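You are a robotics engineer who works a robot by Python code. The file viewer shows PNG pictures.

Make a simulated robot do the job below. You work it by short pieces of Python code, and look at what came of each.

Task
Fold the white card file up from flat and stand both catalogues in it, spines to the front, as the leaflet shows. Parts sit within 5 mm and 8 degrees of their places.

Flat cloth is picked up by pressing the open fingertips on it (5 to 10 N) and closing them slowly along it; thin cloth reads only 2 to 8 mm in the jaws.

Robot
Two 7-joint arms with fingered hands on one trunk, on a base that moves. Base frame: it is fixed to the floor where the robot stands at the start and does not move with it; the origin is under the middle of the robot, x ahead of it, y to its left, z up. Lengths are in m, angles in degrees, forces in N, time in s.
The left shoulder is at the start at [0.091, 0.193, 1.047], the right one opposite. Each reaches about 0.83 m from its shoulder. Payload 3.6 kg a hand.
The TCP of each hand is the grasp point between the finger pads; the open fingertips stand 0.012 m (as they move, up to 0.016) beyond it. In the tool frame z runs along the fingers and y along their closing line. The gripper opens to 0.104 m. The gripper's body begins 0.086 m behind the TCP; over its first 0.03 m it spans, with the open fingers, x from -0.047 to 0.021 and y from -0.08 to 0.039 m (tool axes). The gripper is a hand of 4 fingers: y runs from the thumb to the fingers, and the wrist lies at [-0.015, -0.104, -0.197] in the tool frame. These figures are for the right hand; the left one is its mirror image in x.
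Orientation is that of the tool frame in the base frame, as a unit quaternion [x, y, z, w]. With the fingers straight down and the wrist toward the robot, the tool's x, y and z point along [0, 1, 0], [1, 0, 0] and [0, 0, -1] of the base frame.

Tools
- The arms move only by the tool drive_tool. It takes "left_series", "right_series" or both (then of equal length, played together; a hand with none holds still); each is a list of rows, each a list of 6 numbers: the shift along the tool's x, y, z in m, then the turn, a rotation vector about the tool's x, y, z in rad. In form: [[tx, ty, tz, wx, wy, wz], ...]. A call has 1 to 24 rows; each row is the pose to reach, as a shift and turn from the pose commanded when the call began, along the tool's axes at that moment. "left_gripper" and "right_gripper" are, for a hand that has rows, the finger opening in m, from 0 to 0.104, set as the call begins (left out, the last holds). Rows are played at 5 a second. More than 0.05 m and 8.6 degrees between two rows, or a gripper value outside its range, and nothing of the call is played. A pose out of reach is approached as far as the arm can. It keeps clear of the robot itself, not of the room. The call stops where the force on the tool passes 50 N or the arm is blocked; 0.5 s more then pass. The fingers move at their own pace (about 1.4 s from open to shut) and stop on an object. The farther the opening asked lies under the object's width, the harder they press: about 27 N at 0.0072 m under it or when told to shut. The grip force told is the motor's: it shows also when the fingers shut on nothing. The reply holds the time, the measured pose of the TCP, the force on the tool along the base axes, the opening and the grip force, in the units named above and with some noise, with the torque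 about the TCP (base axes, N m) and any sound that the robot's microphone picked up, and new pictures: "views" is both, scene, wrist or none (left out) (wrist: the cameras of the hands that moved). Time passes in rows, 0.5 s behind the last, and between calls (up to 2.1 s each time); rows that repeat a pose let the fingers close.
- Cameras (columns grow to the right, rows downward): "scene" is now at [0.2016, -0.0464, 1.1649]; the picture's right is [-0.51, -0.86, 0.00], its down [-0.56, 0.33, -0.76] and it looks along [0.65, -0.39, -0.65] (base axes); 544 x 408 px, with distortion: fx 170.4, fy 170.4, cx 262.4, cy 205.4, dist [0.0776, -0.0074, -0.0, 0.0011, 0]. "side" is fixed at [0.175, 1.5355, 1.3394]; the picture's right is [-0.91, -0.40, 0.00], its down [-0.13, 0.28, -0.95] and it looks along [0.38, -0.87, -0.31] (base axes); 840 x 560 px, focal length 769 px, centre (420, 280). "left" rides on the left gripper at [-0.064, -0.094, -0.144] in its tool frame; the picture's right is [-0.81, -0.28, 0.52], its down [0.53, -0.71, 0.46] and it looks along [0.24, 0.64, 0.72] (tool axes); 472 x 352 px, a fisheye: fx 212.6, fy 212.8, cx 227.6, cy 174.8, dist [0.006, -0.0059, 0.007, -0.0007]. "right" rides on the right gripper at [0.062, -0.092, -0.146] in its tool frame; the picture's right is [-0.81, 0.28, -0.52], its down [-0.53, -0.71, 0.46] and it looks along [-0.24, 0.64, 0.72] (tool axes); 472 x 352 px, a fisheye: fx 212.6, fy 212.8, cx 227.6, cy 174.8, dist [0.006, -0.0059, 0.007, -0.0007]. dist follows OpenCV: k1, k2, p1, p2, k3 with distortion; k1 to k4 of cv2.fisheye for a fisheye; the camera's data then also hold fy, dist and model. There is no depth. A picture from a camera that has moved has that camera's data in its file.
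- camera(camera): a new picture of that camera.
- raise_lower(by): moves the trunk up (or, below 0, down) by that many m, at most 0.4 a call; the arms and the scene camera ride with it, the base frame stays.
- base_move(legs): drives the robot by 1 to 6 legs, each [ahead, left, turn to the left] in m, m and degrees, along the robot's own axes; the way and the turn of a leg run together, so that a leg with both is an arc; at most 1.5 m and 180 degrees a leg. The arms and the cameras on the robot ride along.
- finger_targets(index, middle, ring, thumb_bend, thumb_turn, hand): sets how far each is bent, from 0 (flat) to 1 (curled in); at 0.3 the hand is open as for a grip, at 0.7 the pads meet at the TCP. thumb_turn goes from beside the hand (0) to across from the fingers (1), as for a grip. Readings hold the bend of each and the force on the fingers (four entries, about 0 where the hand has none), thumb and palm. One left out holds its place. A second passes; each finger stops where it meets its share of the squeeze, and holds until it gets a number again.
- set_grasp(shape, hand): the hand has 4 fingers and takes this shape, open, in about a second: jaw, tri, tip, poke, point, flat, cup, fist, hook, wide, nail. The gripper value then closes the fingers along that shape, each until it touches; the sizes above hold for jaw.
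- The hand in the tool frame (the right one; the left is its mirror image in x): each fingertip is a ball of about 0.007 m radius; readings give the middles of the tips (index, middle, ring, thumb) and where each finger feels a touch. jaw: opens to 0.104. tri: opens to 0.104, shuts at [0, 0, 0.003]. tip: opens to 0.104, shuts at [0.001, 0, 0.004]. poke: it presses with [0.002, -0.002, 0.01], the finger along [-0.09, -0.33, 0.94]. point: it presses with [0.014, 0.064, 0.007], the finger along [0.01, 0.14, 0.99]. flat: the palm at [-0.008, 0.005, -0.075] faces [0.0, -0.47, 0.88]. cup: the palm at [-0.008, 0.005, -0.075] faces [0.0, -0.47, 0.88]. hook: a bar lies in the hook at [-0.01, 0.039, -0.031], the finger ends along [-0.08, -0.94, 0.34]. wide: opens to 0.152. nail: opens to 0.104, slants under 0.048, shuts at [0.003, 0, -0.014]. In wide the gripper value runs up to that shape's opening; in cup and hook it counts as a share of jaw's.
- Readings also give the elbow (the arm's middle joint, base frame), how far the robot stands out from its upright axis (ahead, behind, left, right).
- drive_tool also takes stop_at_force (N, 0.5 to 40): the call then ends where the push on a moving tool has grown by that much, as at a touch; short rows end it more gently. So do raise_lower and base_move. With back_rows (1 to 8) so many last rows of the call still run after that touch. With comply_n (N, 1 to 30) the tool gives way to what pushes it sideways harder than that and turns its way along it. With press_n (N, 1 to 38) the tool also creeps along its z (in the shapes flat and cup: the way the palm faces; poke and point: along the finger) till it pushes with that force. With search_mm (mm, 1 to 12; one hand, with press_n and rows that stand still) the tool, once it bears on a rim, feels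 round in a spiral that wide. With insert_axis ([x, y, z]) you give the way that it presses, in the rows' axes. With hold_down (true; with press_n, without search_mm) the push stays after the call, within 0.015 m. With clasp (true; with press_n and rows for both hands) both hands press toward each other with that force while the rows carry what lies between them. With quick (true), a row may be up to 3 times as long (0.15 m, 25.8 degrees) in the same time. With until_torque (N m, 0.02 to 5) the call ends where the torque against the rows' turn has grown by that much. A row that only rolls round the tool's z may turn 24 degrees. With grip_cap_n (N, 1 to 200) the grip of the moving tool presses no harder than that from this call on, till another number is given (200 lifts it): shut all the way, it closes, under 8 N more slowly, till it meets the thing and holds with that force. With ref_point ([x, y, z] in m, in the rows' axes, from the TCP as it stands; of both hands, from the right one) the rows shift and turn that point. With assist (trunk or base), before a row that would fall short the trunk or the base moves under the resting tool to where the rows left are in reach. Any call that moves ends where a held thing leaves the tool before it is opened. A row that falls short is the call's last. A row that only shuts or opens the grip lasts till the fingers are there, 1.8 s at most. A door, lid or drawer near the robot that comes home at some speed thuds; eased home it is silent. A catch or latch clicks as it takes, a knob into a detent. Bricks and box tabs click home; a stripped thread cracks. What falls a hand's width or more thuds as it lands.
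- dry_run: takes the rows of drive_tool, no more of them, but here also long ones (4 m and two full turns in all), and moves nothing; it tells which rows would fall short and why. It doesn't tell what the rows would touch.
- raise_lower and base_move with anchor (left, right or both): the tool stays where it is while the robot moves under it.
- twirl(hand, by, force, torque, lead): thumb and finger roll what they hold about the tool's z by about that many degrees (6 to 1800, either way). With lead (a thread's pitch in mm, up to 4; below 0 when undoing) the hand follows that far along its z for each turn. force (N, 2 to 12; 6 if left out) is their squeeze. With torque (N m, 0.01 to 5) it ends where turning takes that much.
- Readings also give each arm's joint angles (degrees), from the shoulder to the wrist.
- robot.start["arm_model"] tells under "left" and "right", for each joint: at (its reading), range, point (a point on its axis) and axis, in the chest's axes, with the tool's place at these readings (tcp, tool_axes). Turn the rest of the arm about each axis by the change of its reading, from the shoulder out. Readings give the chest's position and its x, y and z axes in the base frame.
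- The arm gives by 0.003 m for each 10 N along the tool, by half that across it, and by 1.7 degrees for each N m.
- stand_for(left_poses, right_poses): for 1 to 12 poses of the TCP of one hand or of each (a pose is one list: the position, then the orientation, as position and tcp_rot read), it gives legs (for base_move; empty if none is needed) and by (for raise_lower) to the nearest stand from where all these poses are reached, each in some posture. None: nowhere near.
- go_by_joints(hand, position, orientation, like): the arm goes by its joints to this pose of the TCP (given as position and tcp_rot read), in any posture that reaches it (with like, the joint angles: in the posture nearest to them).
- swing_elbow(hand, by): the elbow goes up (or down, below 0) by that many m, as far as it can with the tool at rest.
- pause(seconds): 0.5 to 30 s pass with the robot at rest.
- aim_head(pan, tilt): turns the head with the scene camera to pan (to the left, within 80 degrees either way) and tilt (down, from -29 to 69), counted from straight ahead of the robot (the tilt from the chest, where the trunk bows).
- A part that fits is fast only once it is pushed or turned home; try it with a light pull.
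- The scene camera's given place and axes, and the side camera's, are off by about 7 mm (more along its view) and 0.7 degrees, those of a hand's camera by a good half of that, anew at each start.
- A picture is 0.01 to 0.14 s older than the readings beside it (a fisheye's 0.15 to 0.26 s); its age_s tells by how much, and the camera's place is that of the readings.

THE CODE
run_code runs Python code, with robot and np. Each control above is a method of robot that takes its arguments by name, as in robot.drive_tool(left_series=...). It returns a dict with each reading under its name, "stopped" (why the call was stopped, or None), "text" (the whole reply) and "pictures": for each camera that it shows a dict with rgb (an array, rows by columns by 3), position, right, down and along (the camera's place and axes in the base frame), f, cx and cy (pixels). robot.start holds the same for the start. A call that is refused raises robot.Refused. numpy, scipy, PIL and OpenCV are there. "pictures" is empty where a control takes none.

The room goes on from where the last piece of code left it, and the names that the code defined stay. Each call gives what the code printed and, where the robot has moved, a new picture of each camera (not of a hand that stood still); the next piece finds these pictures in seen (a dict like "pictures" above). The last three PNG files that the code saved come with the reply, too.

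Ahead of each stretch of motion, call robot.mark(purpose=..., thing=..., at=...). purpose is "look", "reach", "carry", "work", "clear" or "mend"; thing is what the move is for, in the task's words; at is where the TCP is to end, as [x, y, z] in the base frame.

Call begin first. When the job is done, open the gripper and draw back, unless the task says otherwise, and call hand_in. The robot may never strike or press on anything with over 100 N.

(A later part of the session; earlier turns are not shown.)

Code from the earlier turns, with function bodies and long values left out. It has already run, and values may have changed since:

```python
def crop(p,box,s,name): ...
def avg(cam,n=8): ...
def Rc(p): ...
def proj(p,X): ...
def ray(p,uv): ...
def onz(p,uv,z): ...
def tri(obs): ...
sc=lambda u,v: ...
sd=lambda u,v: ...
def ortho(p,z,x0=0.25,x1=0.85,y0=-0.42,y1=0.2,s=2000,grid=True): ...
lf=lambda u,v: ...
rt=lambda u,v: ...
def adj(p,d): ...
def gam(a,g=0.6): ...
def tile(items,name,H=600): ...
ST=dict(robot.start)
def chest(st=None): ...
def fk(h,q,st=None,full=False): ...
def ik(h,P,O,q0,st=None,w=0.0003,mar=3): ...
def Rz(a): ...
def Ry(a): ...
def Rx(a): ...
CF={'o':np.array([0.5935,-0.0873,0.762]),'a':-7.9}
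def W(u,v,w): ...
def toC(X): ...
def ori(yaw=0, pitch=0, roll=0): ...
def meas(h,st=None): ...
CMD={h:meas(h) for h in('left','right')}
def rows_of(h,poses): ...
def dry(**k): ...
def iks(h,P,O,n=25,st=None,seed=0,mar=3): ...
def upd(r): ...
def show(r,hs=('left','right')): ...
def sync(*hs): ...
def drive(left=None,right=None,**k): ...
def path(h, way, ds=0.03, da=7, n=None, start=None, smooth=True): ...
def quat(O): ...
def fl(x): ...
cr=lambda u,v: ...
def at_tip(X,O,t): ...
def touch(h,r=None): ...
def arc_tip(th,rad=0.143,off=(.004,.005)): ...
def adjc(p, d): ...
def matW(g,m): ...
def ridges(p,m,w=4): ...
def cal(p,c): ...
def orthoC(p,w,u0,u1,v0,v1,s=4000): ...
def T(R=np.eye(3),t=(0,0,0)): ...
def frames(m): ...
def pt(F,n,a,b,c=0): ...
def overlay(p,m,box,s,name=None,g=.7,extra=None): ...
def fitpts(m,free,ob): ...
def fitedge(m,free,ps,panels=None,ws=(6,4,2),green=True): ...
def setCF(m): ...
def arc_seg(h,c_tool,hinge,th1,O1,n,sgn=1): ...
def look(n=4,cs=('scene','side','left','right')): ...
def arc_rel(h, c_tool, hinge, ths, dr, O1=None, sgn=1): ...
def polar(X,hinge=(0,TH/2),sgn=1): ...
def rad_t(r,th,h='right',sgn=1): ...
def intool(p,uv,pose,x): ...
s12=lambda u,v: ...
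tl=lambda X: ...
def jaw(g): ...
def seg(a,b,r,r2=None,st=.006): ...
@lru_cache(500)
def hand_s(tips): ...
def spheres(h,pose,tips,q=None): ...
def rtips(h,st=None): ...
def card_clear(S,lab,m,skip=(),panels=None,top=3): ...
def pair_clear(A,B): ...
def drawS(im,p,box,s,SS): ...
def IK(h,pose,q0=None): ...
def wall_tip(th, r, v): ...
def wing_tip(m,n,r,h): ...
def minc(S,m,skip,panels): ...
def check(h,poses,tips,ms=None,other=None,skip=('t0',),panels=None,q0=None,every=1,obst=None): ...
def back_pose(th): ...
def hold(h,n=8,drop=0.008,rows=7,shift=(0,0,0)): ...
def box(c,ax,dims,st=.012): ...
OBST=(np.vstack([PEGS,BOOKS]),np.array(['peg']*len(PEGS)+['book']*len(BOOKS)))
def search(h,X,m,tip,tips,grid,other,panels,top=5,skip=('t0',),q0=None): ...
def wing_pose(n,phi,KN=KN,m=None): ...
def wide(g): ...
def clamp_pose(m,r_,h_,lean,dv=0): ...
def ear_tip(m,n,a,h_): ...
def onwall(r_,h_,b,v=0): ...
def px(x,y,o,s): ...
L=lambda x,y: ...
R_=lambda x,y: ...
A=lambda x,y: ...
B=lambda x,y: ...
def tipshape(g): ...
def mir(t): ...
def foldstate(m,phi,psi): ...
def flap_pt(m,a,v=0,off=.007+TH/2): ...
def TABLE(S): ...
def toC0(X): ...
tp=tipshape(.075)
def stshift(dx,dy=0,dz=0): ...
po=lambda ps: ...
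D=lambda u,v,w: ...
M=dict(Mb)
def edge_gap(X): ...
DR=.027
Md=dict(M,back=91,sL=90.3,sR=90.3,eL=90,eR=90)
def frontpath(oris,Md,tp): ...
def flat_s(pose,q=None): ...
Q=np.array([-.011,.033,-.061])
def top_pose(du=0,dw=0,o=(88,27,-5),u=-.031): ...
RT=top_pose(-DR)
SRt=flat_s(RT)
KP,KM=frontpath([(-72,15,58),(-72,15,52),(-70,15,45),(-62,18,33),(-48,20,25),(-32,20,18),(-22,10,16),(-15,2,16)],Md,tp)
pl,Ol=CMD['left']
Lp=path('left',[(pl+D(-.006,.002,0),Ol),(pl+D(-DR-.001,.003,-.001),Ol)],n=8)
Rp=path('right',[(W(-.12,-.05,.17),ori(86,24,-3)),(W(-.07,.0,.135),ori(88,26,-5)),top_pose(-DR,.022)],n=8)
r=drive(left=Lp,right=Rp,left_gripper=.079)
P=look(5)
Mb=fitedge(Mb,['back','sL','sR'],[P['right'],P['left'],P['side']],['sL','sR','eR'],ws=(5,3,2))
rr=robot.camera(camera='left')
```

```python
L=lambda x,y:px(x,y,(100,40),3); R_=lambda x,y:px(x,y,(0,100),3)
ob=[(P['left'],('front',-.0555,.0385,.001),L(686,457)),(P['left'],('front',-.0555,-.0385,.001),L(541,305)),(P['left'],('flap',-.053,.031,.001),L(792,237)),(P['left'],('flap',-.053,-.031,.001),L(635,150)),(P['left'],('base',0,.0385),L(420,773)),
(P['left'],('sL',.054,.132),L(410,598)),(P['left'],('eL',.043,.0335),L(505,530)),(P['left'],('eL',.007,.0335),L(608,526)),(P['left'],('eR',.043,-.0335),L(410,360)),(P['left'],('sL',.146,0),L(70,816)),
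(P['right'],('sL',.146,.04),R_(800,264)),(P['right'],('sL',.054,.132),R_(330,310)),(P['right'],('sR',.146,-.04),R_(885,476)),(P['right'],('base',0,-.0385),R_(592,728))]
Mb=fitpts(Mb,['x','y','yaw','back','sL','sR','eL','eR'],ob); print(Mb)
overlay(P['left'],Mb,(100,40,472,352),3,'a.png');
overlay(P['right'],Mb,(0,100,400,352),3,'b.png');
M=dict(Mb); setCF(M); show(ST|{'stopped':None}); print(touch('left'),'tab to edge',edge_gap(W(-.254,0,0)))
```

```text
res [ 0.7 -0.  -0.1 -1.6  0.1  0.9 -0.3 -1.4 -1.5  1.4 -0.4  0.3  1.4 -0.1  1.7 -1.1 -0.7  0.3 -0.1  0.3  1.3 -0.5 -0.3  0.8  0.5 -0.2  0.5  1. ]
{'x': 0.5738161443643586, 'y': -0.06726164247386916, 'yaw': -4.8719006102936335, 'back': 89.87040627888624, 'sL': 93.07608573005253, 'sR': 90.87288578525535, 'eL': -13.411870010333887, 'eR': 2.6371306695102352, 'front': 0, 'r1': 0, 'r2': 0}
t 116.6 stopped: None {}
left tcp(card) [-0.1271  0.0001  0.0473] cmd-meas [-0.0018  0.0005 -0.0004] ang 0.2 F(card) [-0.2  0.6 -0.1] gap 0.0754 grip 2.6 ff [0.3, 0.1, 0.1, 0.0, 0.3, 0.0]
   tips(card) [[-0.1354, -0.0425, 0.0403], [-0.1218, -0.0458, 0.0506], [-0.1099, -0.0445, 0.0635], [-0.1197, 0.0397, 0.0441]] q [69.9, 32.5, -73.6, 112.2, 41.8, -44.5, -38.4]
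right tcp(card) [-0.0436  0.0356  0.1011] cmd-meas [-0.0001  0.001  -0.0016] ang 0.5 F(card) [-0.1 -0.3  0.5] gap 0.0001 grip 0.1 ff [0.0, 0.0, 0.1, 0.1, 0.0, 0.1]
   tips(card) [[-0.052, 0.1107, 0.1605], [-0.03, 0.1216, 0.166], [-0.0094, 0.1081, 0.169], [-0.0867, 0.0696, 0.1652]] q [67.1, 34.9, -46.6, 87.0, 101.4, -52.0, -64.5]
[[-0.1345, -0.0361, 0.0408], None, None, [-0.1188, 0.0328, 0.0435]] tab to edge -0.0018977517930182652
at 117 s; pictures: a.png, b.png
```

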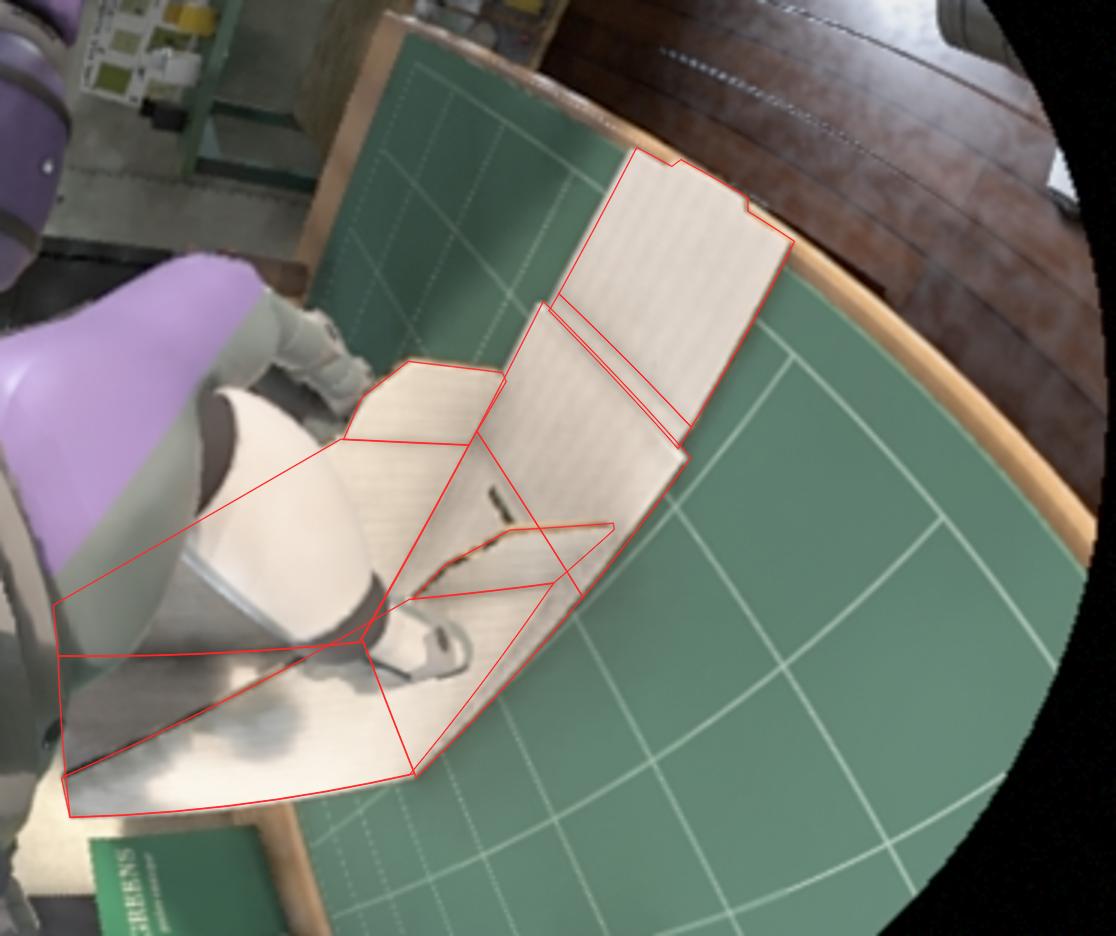

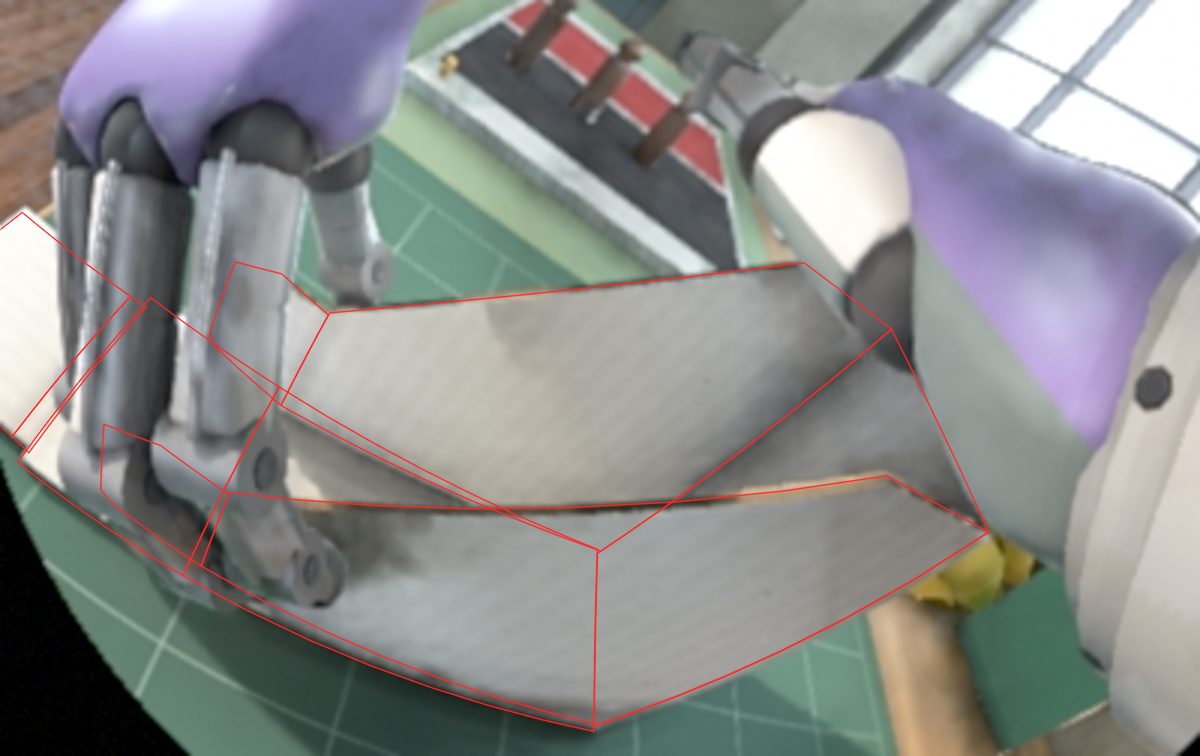

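```python
pl,Ol=CMD['left']
Lp=path('left',[(pl+D(-.010,.0012,-.002),Ol)],n=5)
Rp=path('right',[top_pose(-.009,.012)],n=5)
robot.mark(purpose='carry',thing='card file',at=fl(Lp[-1][0]))
r=drive(left=Lp,right=Rp,left_gripper=.085); show(r); print(r['left_bend'],r['left_fingertips'],touch('left'),touch('right'))
P=look(5)
Mb=dict(M,sL=90,sR=90,back=90.5); Mb['x'],Mb['y']=W(-.009,0,0)[:2]
overlay(P['left'],Mb,(100,40,472,352),3,'a.png');
overlay(P['right'],Mb,(0,100,400,352),3,'b.png');
```

```text
t 118.2 stopped: None {}
left tcp(card) [-0.137   0.0021  0.0455] cmd-meas [-0.0019 -0.0003 -0.0006] ang 0.2 F(card) [ 0.9 -0.7  0.2] gap 0.085 grip 0.1 ff [0.7, 0.0, 0.0, 0.0, 0.4, 0.0]
   tips(card) [[-0.146, -0.0467, 0.0393], [-0.1325, -0.049, 0.0489], [-0.1197, -0.0504, 0.0617], [-0.1294, 0.052, 0.0425]] q [68.6, 33.3, -73.6, 114.2, 39.9, -45.0, -37.2]
right tcp(card) [-0.046   0.0343  0.0912] cmd-meas [ 0.0003  0.001  -0.0017] ang 0.3 F(card) [ 0.  -0.1 -0.2] gap 0.0001 grip 0.0 ff [0.1, 0.1, 0.0, 0.0, 0.0, 0.0]
   tips(card) [[-0.0559, 0.109, 0.1508], [-0.0342, 0.1204, 0.1563], [-0.0132, 0.1073, 0.1592], [-0.0897, 0.0672, 0.1555]] q [66.2, 34.4, -46.3, 85.5, 102.3, -52.8, -67.4]
[0.37, 0.37, 0.37, 0.38, 0.98] [[-0.0059, 0.0496, 0.0038], [0.0108, 0.0502, 0.0038], [0.0287, 0.05, 0.0007], [-0.0006, -0.0504, 0.0028]] [[-0.1564, -0.0387, 0.0525], None, None, [-0.1303, 0.0442, 0.0438]] [[-0.0487, 0.043, 0.0852], None, None, None]
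at 118 s; pictures: scene, right, left, side, a.png, b.png
```

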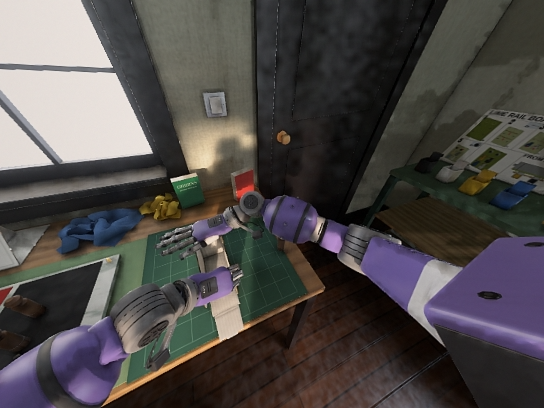

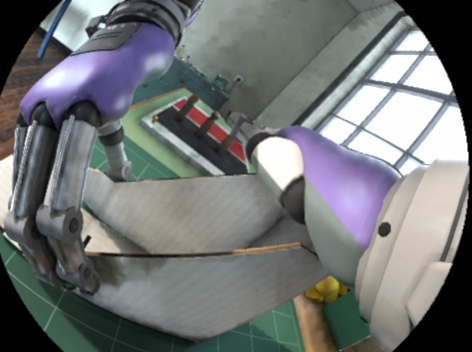

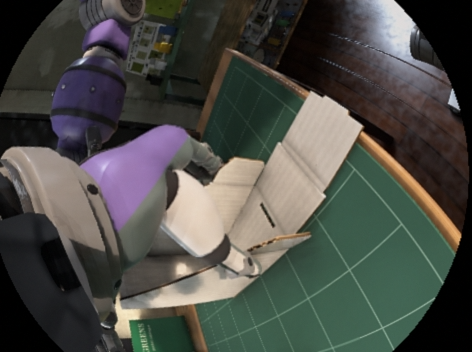

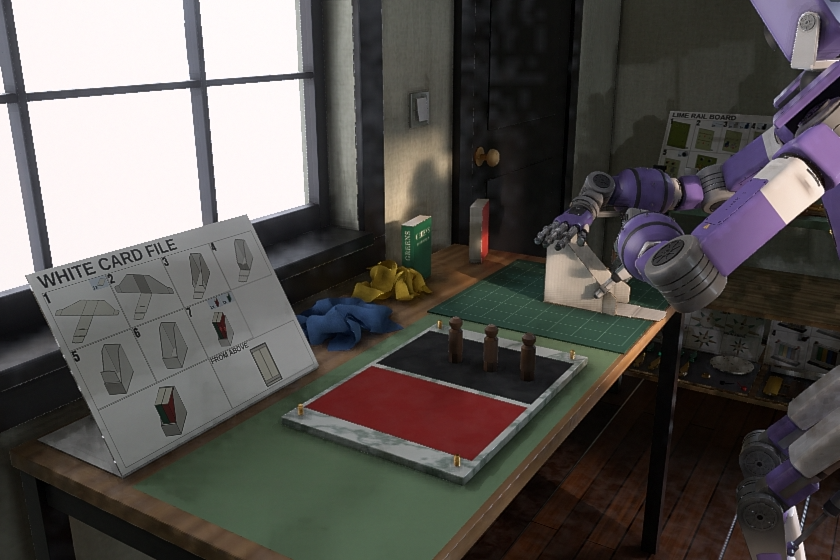

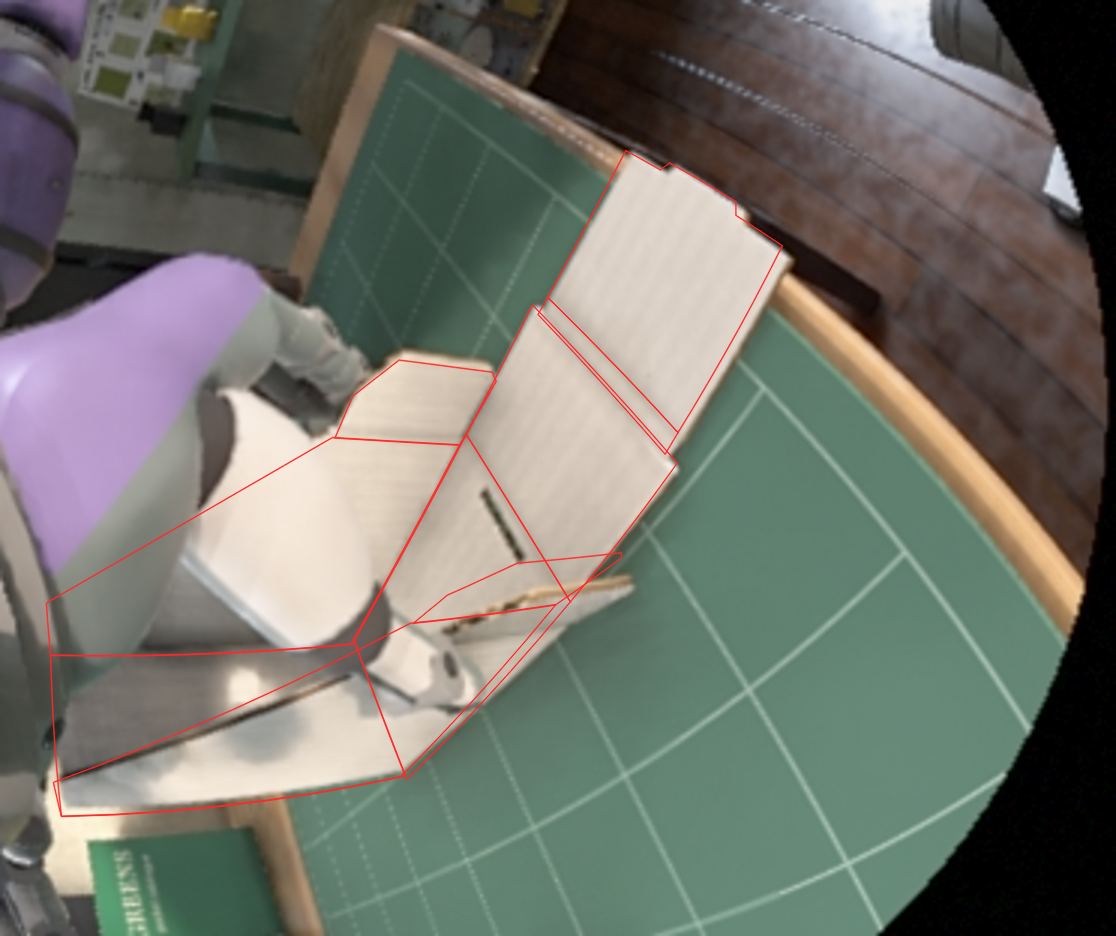

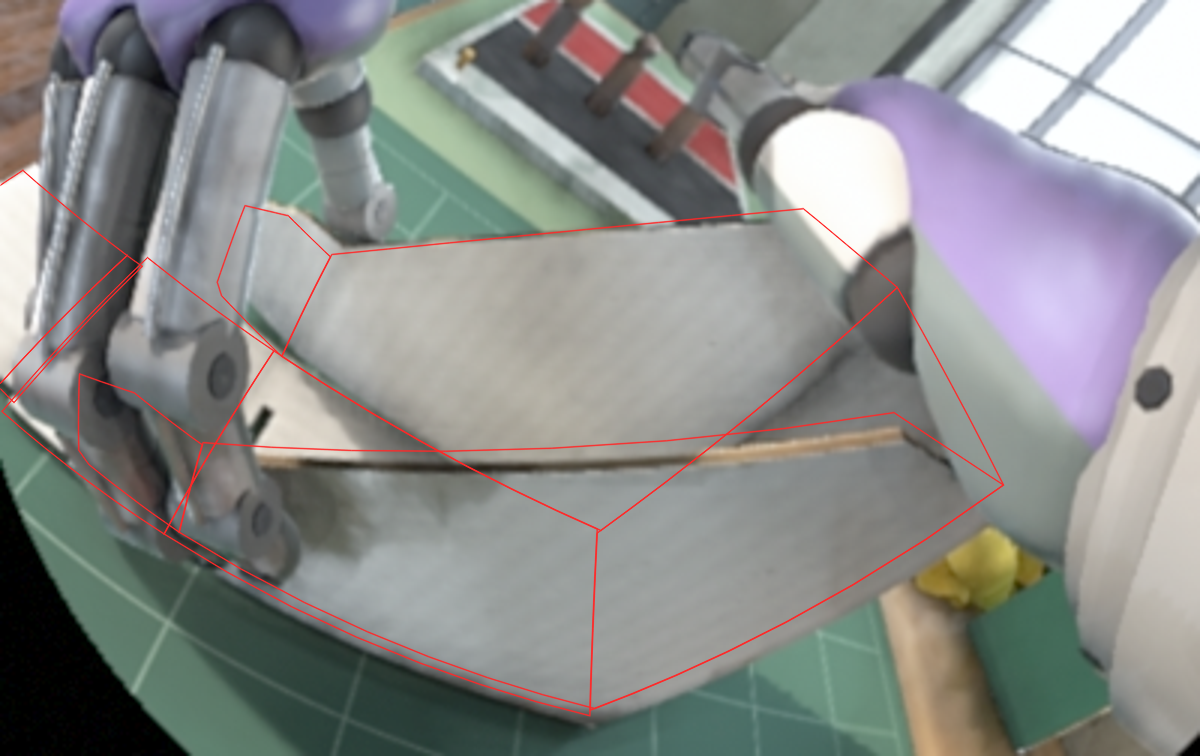

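```python
ob=[(P['left'],('front',-.0555,.0385,.001),L(678,467)),(P['left'],('front',-.0555,-.0385,.001),L(536,308)),(P['left'],('flap',-.053,.031,.001),L(790,259)),(P['left'],('flap',-.053,-.031,.001),L(627,152)),(P['left'],('base',0,.0385),L(407,773)),
(P['left'],('sL',.054,.132),L(443,632)),(P['left'],('eL',.043,.0335),L(532,594)),(P['left'],('eL',.007,.0335),L(630,580)),(P['left'],('eR',.043,-.0335),L(402,351)),(P['left'],('eR',.007,-.0335),L(492,362)),(P['left'],('sL',.146,0),L(62,808)),
(P['right'],('sL',.054,.132),R_(342,243)),(P['right'],('sR',.146,-.04),R_(900,433)),(P['right'],('base',0,-.0385),R_(597,724))]
Mb=fitpts(Mb,['x','y','yaw','back','sL','sR','eL','eR','r2'],ob); print(Mb)
overlay(P['left'],Mb,(100,40,472,352),3,'a.png');
overlay(P['right'],Mb,(0,100,400,352),3,'b.png');
overlay(P['side'],Mb,(530,220,680,335),7,'c.png');
M=dict(Mb); setCF(M); show(ST|{'stopped':None}); print(touch('left'),'tab to edge',edge_gap(W(-.254,0,0)))
```

```text
res [-0.5  2.2 -0.6 -0.7 -0.6 -0.6  1.1 -0.2 -1.4  0.3 -8.3  2.8 -0.1 -0.   1.4 -0.2 -1.5  0.  -1.   0.8 -0.6  0.  -0.7  2.5 -1.7 -0.3 -3.3  0. ]
{'x': 0.5649183851987282, 'y': -0.06986225185451422, 'yaw': -6.575473531576971, 'back': 90.97990724308065, 'sL': 88.18825912174883, 'sR': 85.36044598050796, 'eL': -14.811030355910123, 'eR': 14.826777247862594, 'front': 0, 'r1': 0, 'r2': 0.8656505372097915}
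t 118.2 stopped: None {}
left tcp(card) [-0.1285  0.0017  0.0455] cmd-meas [-0.0019 -0.0004 -0.0006] ang 0.2 F(card) [ 0.9 -0.7  0.2] gap 0.085 grip 0.1 ff [0.7, 0.0, 0.0, 0.0, 0.4, 0.0]
   tips(card) [[-0.136, -0.0475, 0.0393], [-0.1224, -0.0494, 0.0489], [-0.1096, -0.0504, 0.0617], [-0.1224, 0.0517, 0.0425]] q [68.6, 33.3, -73.6, 114.2, 39.9, -45.0, -37.2]
right tcp(card) [-0.0385  0.0365  0.0912] cmd-meas [ 0.0003  0.001  -0.0017] ang 0.3 F(card) [ 0.  -0.1 -0.2] gap 0.0001 grip 0.0 ff [0.1, 0.1, 0.0, 0.0, 0.0, 0.0]
   tips(card) [[-0.0506, 0.1109, 0.1508], [-0.0292, 0.1229, 0.1563], [-0.0079, 0.1105, 0.1592], [-0.0832, 0.0681, 0.1555]] q [66.2, 34.4, -46.3, 85.5, 102.3, -52.8, -67.4]
[[-0.1466, -0.0397, 0.0525], None, None, [-0.123, 0.0439, 0.0438]] tab to edge -0.010668664673964101
at 118 s; pictures: a.png, b.png, c.png
```

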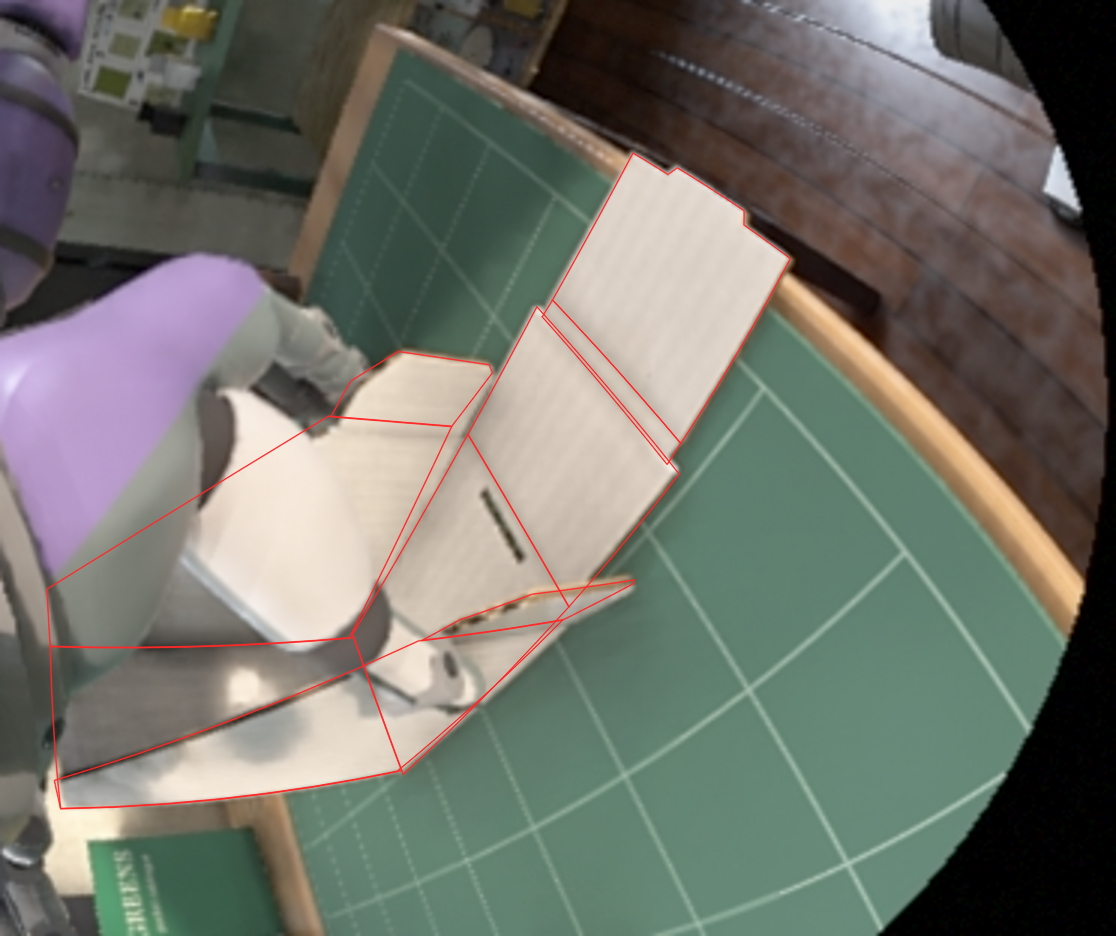

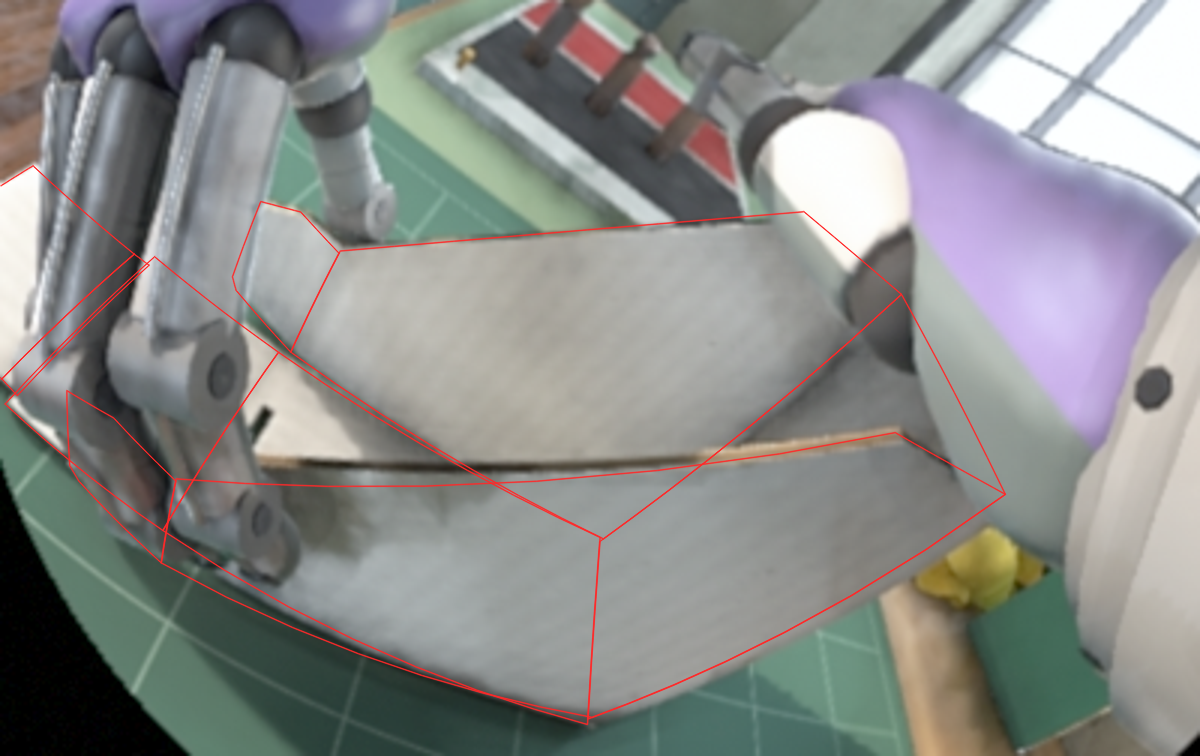

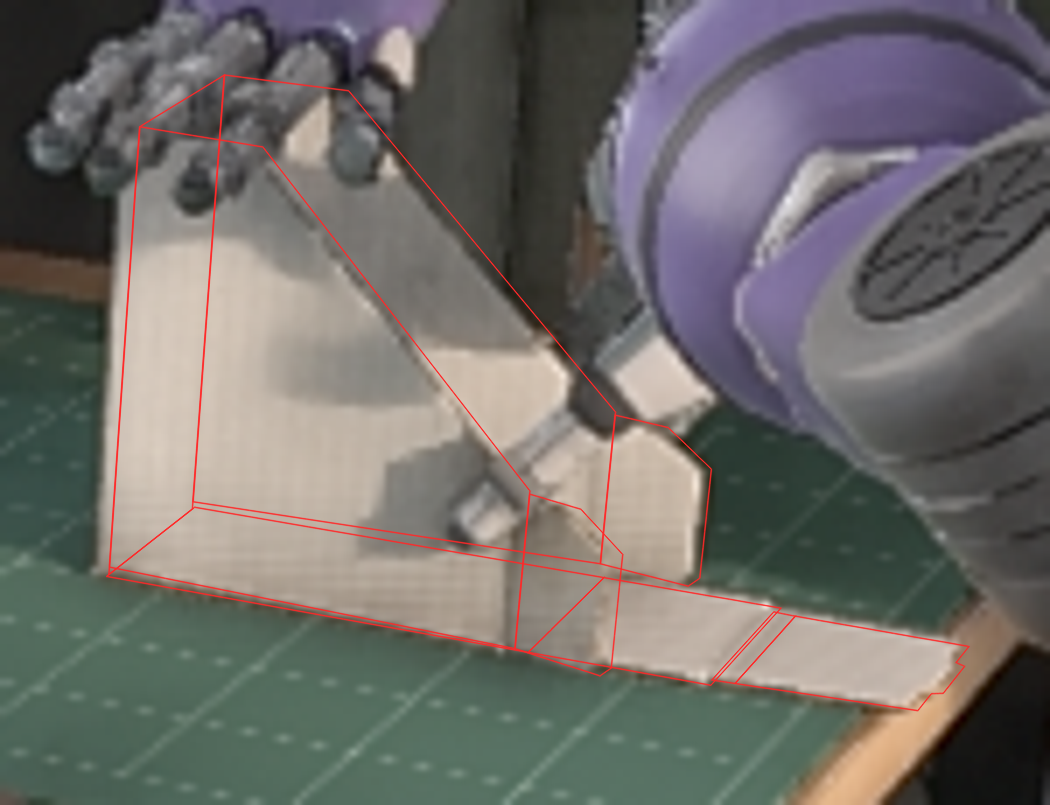

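```python
M.update(sL=87.1,sR=89.1,eR=2,r2=0)
tl=np.array(ST['left_fingertips']); tch=[np.array(t) for t in ST['left_touch'] if t is not None]
def spans(ps):
    X=toC(ps[0]+tl@ps[1].T); k=toC(ps[0]+ps[1]@tch[0])
    sL=90+np.degrees((.03775-(X[3,1]-.0078))/-X[3,0])
    sR=[90+np.degrees((.03775+(x[1]+.0066))/-x[0]) for x in X[:3]]+[90+np.degrees((.03775+k[1])/-k[0])]
    return round(sL,1),np.round(sR,1),X.round(3).tolist()
print(spans(meas('left')))
for yw,pi in[(-90,0),(-78,0),(-72,0),(-68,0),(-104,0),(-108,0),(-90,15),(-90,-15),(-90,22),(-90,-22)]:
    O=ori(yw,pi,35); c=W(-.124,.0455,.0415); ps=at_tip(c,O,tl[3]); print(yw,pi,spans(ps))
```

```text
(np.float64(87.1), array([88.7, 87.7, 86.9, 89.2]), [[-0.136, -0.047, 0.039], [-0.122, -0.049, 0.049], [-0.11, -0.05, 0.062], [-0.122, 0.052, 0.043]])
-90 0 (np.float64(90.0), array([85.4, 84.6, 84. , 85.8]), [[-0.128, -0.054, 0.038], [-0.114, -0.055, 0.047], [-0.101, -0.055, 0.06], [-0.124, 0.046, 0.041]])
-78 0 (np.float64(90.0), array([85.3, 86. , 87.4, 84.6]), [[-0.107, -0.053, 0.038], [-0.093, -0.051, 0.047], [-0.081, -0.048, 0.06], [-0.124, 0.046, 0.041]])
-72 0 (np.float64(90.0), array([86.2, 88.1, 91.1, 84.6]), [[-0.097, -0.051, 0.038], [-0.083, -0.047, 0.047], [-0.071, -0.043, 0.06], [-0.124, 0.046, 0.041]])
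-68 0 (np.float64(90.0), array([87.3, 90.2, 94.7, 85. ]), [[-0.09, -0.049, 0.038], [-0.077, -0.044, 0.047], [-0.065, -0.039, 0.06], [-0.124, 0.046, 0.041]])
-104 0 (np.float64(90.0), array([87.6, 85.8, 84.1, 88.7]), [[-0.152, -0.051, 0.038], [-0.139, -0.055, 0.047], [-0.126, -0.057, 0.06], [-0.124, 0.046, 0.041]])
-108 0 (np.float64(90.0), array([88.5, 86.5, 84.6, 89.7]), [[-0.158, -0.048, 0.038], [-0.146, -0.053, 0.047], [-0.133, -0.057, 0.06], [-0.124, 0.046, 0.041]])
-90 15 (np.float64(90.0), array([86.5, 87.1, 88.7, 88.1]), [[-0.128, -0.052, 0.064], [-0.114, -0.05, 0.073], [-0.101, -0.047, 0.085], [-0.124, 0.046, 0.041]])
-90 -15 (np.float64(90.0), array([87.4, 85.6, 83.2, 86.1]), [[-0.128, -0.05, 0.012], [-0.114, -0.053, 0.021], [-0.101, -0.056, 0.033], [-0.124, 0.046, 0.041]])
-90 22 (np.float64(90.0), array([88.1, 89.4, 92.1, 90.1]), [[-0.128, -0.049, 0.075], [-0.114, -0.046, 0.084], [-0.101, -0.041, 0.096], [-0.124, 0.046, 0.041]])
-90 -22 (np.float64(90.0), array([89.4, 87.2, 84.2, 87.2]), [[-0.128, -0.046, 0.0], [-0.114, -0.05, 0.009], [-0.101, -0.055, 0.021], [-0.124, 0.046, 0.041]])
at 118 s; pictures: none, as the robot has not moved
```

```python
pl,Ol=CMD['left']
Lp=path('left',[(pl+D(0,.002,0),Ol)],n=2); Rp=path('right',[top_pose(-.002,.004)],n=2)
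robot.mark(purpose='work',thing='card file top edges',at=fl(top_pose(-.002,0)[0]))
r=drive(left=Lp,right=Rp); show(r)
def cop(r,h='right',w=.1475):
    p,O=meas(h,r); F=np.array(r.get(h+'_mean force') or r[h+'_ft_force'])@Rz(CF['a']); Fi=np.array(r[h+'_ft_force'])@Rz(CF['a']); Tq=np.array(r[h+'_ft_torque'])@Rz(CF['a']); c=toC(p); dz=w-c[2]
    # T = r x F
    ry=(Tq[0]+dz*Fi[1])/Fi[2]; rx=(dz*Fi[0]-Tq[1])/Fi[2]
    return 'F',Fi.round(1),'CoP u,v',(c[:2]+[rx,ry]).round(4),'Tz',round(Tq[2]-(rx*Fi[1]-ry*Fi[0]),3)
if abs(r['right_ft_force'][2])<6:
    r=hold('right',8,drop=.002,rows=6); show(r); print(cop(r),touch('right'),touch('left'))
P=look(5)
overlay(P['left'],M,(100,40,472,352),3,'a.png');
overlay(P['right'],M,(0,100,400,352),3,'b.png');
overlay(P['side'],M,(530,200,680,335),7,'c.png');
```

```text
t 119.1 stopped: None {}
left tcp(card) [-0.1296  0.0037  0.0435] cmd-meas [-0.0007 -0.0005  0.0014] ang 0.2 F(card) [-0.3  0.2  0.8] gap 0.0825 grip 3.6 ff [0.3, 0.0, 0.0, 0.0, 0.3, 0.0]
   tips(card) [[-0.1361, -0.0403, 0.0358], [-0.123, -0.0437, 0.0465], [-0.1113, -0.0437, 0.0599], [-0.1231, 0.0459, 0.0402]] q [68.6, 33.6, -73.6, 114.1, 40.2, -44.7, -37.5]
right tcp(card) [-0.0387  0.0342  0.0826] cmd-meas [-0.      0.0012 -0.0011] ang 0.4 F(card) [0.9 0.4 0.1] gap 0.0001 grip 0.1 ff [0.1, 0.1, 0.0, 0.0, 0.0, 0.0]
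   tips(card) [[-0.0485, 0.109, 0.142], [-0.0268, 0.1204, 0.1475], [-0.0059, 0.1073, 0.1505], [-0.0824, 0.0673, 0.1468]] q [64.8, 34.8, -46.2, 86.2, 101.3, -50.8, -66.7]
t 120.8 stopped: None {}
left tcp(card) [-0.1299  0.0036  0.0436] cmd-meas [-0.0004 -0.0003  0.0013] ang 0.2 F(card) [-0.4  0.1  0.5] gap 0.0729 grip 0.8 ff [0.4, 0.2, 0.0, 0.0, 0.5, 0.1]
   tips(card) [[-0.1368, -0.0396, 0.0375], [-0.123, -0.0397, 0.0466], [-0.1103, -0.0394, 0.0603], [-0.1235, 0.0471, 0.0407]] q [68.6, 33.6, -73.6, 114.1, 40.1, -44.7, -37.5]
right tcp(card) [-0.0395  0.0351  0.0681] cmd-meas [ 0.0008  0.0002 -0.0029] ang 0.6 F(card) [-1.7 -0.4  6.1] gap 0.0001 grip 0.0 ff [0.0, 3.7, 0.9, 0.0, 0.4, 2.4]
   tips(card) [[-0.0495, 0.1097, 0.1278], [-0.0278, 0.121, 0.1335], [-0.0079, 0.1088, 0.1371], [-0.0836, 0.0681, 0.1321]] q [63.6, 33.7, -46.0, 84.3, 101.4, -50.4, -69.4]
('F', array([-1.7, -0.4,  6.1]), 'CoP u,v', array([-0.0423,  0.009 ]), 'Tz', np.float64(0.002)) [None, [-0.0362, 0.039, 0.1448], [-0.0164, 0.039, 0.1452], [-0.0534, -0.0318, 0.1337]] [[-0.1364, -0.0317, 0.0376], None, None, [-0.1241, 0.0405, 0.0398]]
at 121 s; pictures: scene, right, left, side, a.png, b.png, c.png
```

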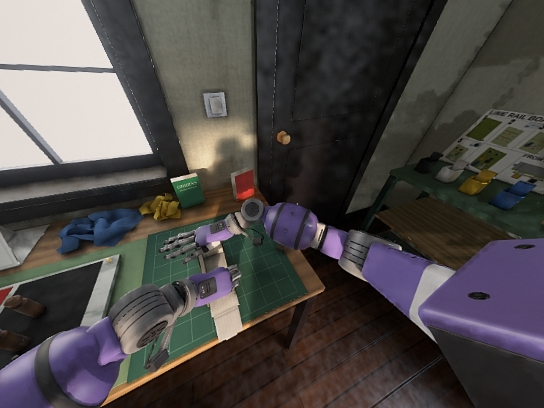

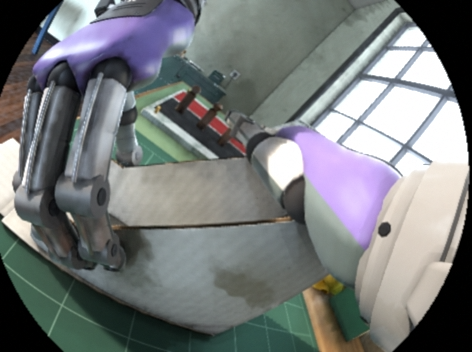

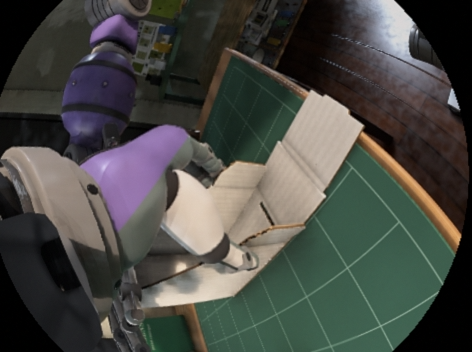

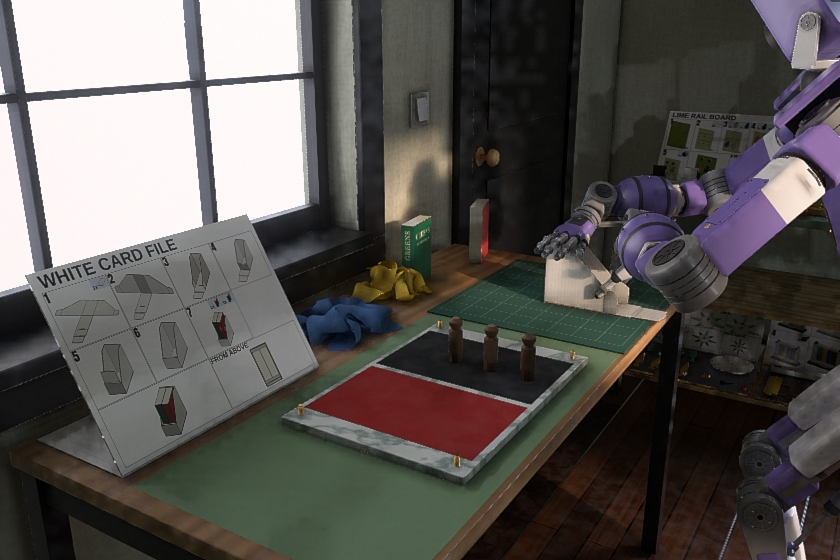

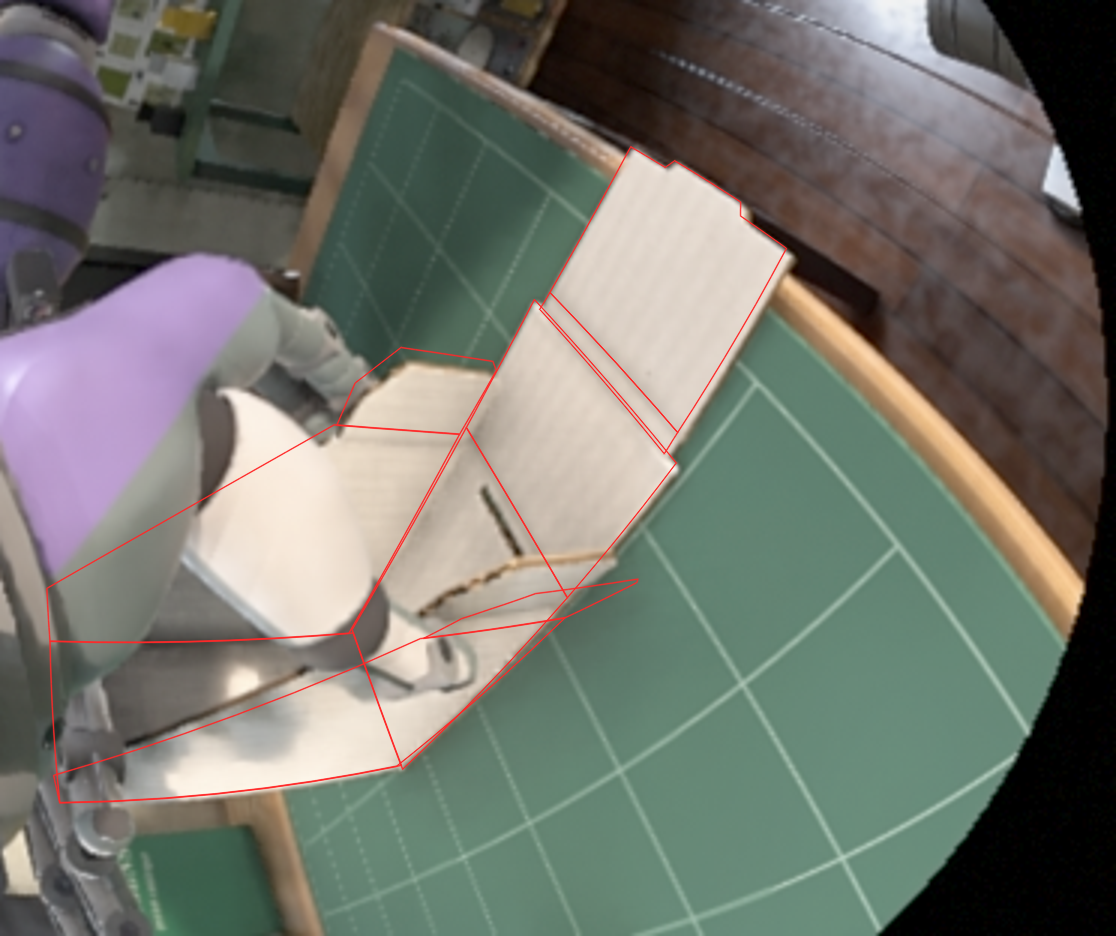

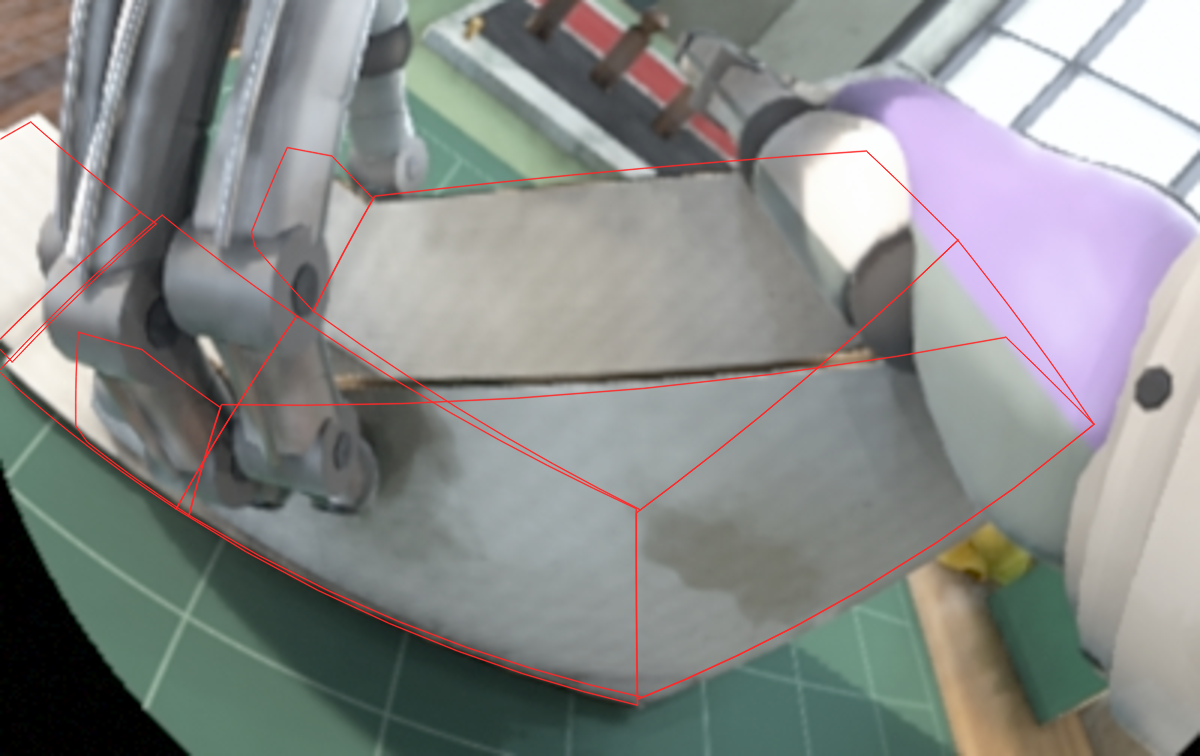

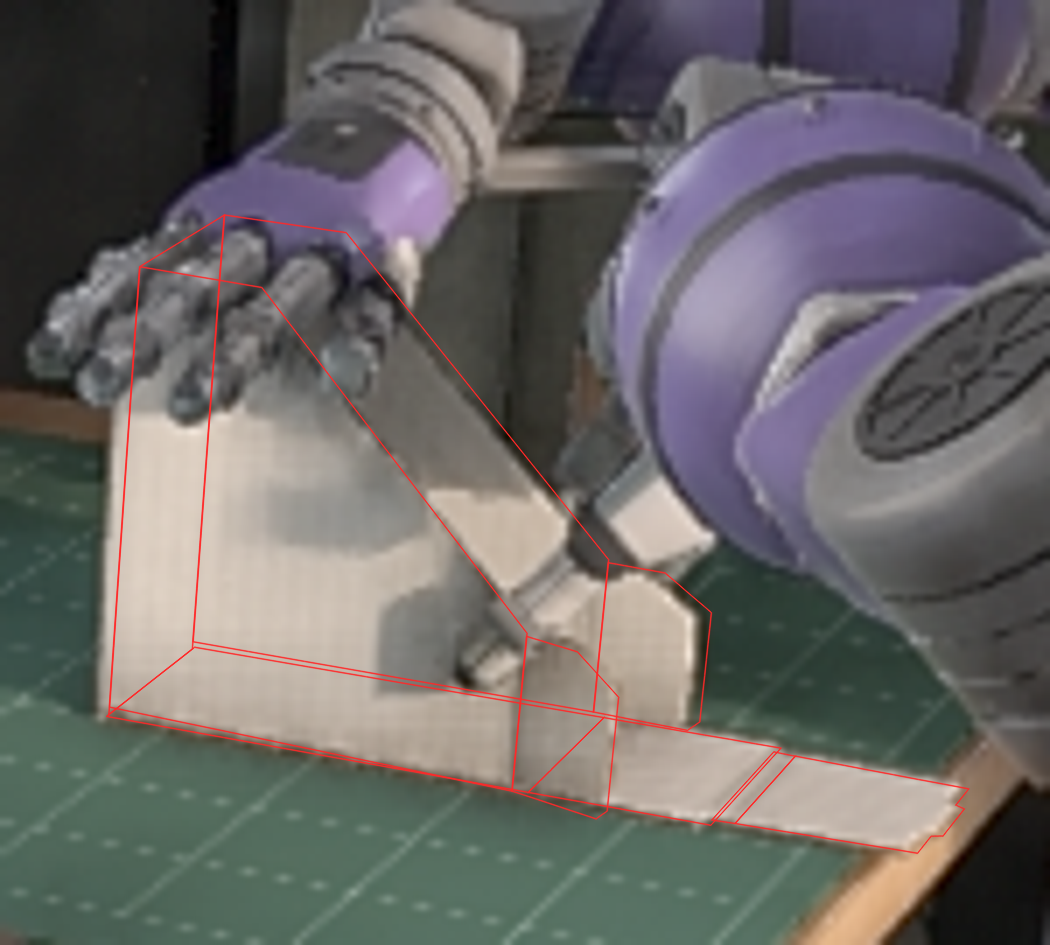

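```python
P=look(6)
Mb=dict(M,sL=90.5,sR=91.5)
ob=[(P['left'],('front',-.0555,.0385,.001),L(678,470)),(P['left'],('front',-.0555,-.0385,.001),L(538,304)),(P['left'],('flap',-.053,.031,.001),L(794,259)),(P['left'],('flap',-.053,-.031,.001),L(632,148)),(P['left'],('base',0,.0385),L(403,766)),
(P['left'],('eL',.043,.0335),L(517,562)),(P['left'],('eL',.007,.0335),L(613,557)),(P['left'],('eR',.043,-.0335),L(410,364)),(P['left'],('eR',.007,-.0335),L(492,374)),(P['left'],('sR',.054,-.132),L(345,432)),
(P['right'],('sL',.054,.132),R_(372,200)),(P['right'],('base',0,-.0385),R_(637,705))]
Mb=fitpts(Mb,['x','y','yaw','sL','sR','eL','eR'],ob); print(Mb)
overlay(P['left'],Mb,(190,110,340,300),6,'a.png');
overlay(P['left'],None,(190,110,340,300),6,'b.png',g=1.3);
overlay(P['right'],Mb,(0,100,400,352),3,'c.png');
```

```text
res [-0.3  0.9 -0.8 -0.5 -0.4 -0.3  1.1  0.5 -0.6  1.   0.7  0.1  2.9 -1.5 -0.4 -0.7  3.4  0.3 -2.6  0.3  0.3  0.8 -0.1  0.3]
{'x': 0.5653224650579372, 'y': -0.07025284116248337, 'yaw': -7.454104021105697, 'back': 90.97990724308065, 'sL': 89.11980977867016, 'sR': 90.21932545549357, 'eL': -5.978674012957757, 'eR': 5.762679153625472, 'front': 0, 'r1': 0, 'r2': 0}
at 121 s; pictures: a.png, b.png, c.png
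```

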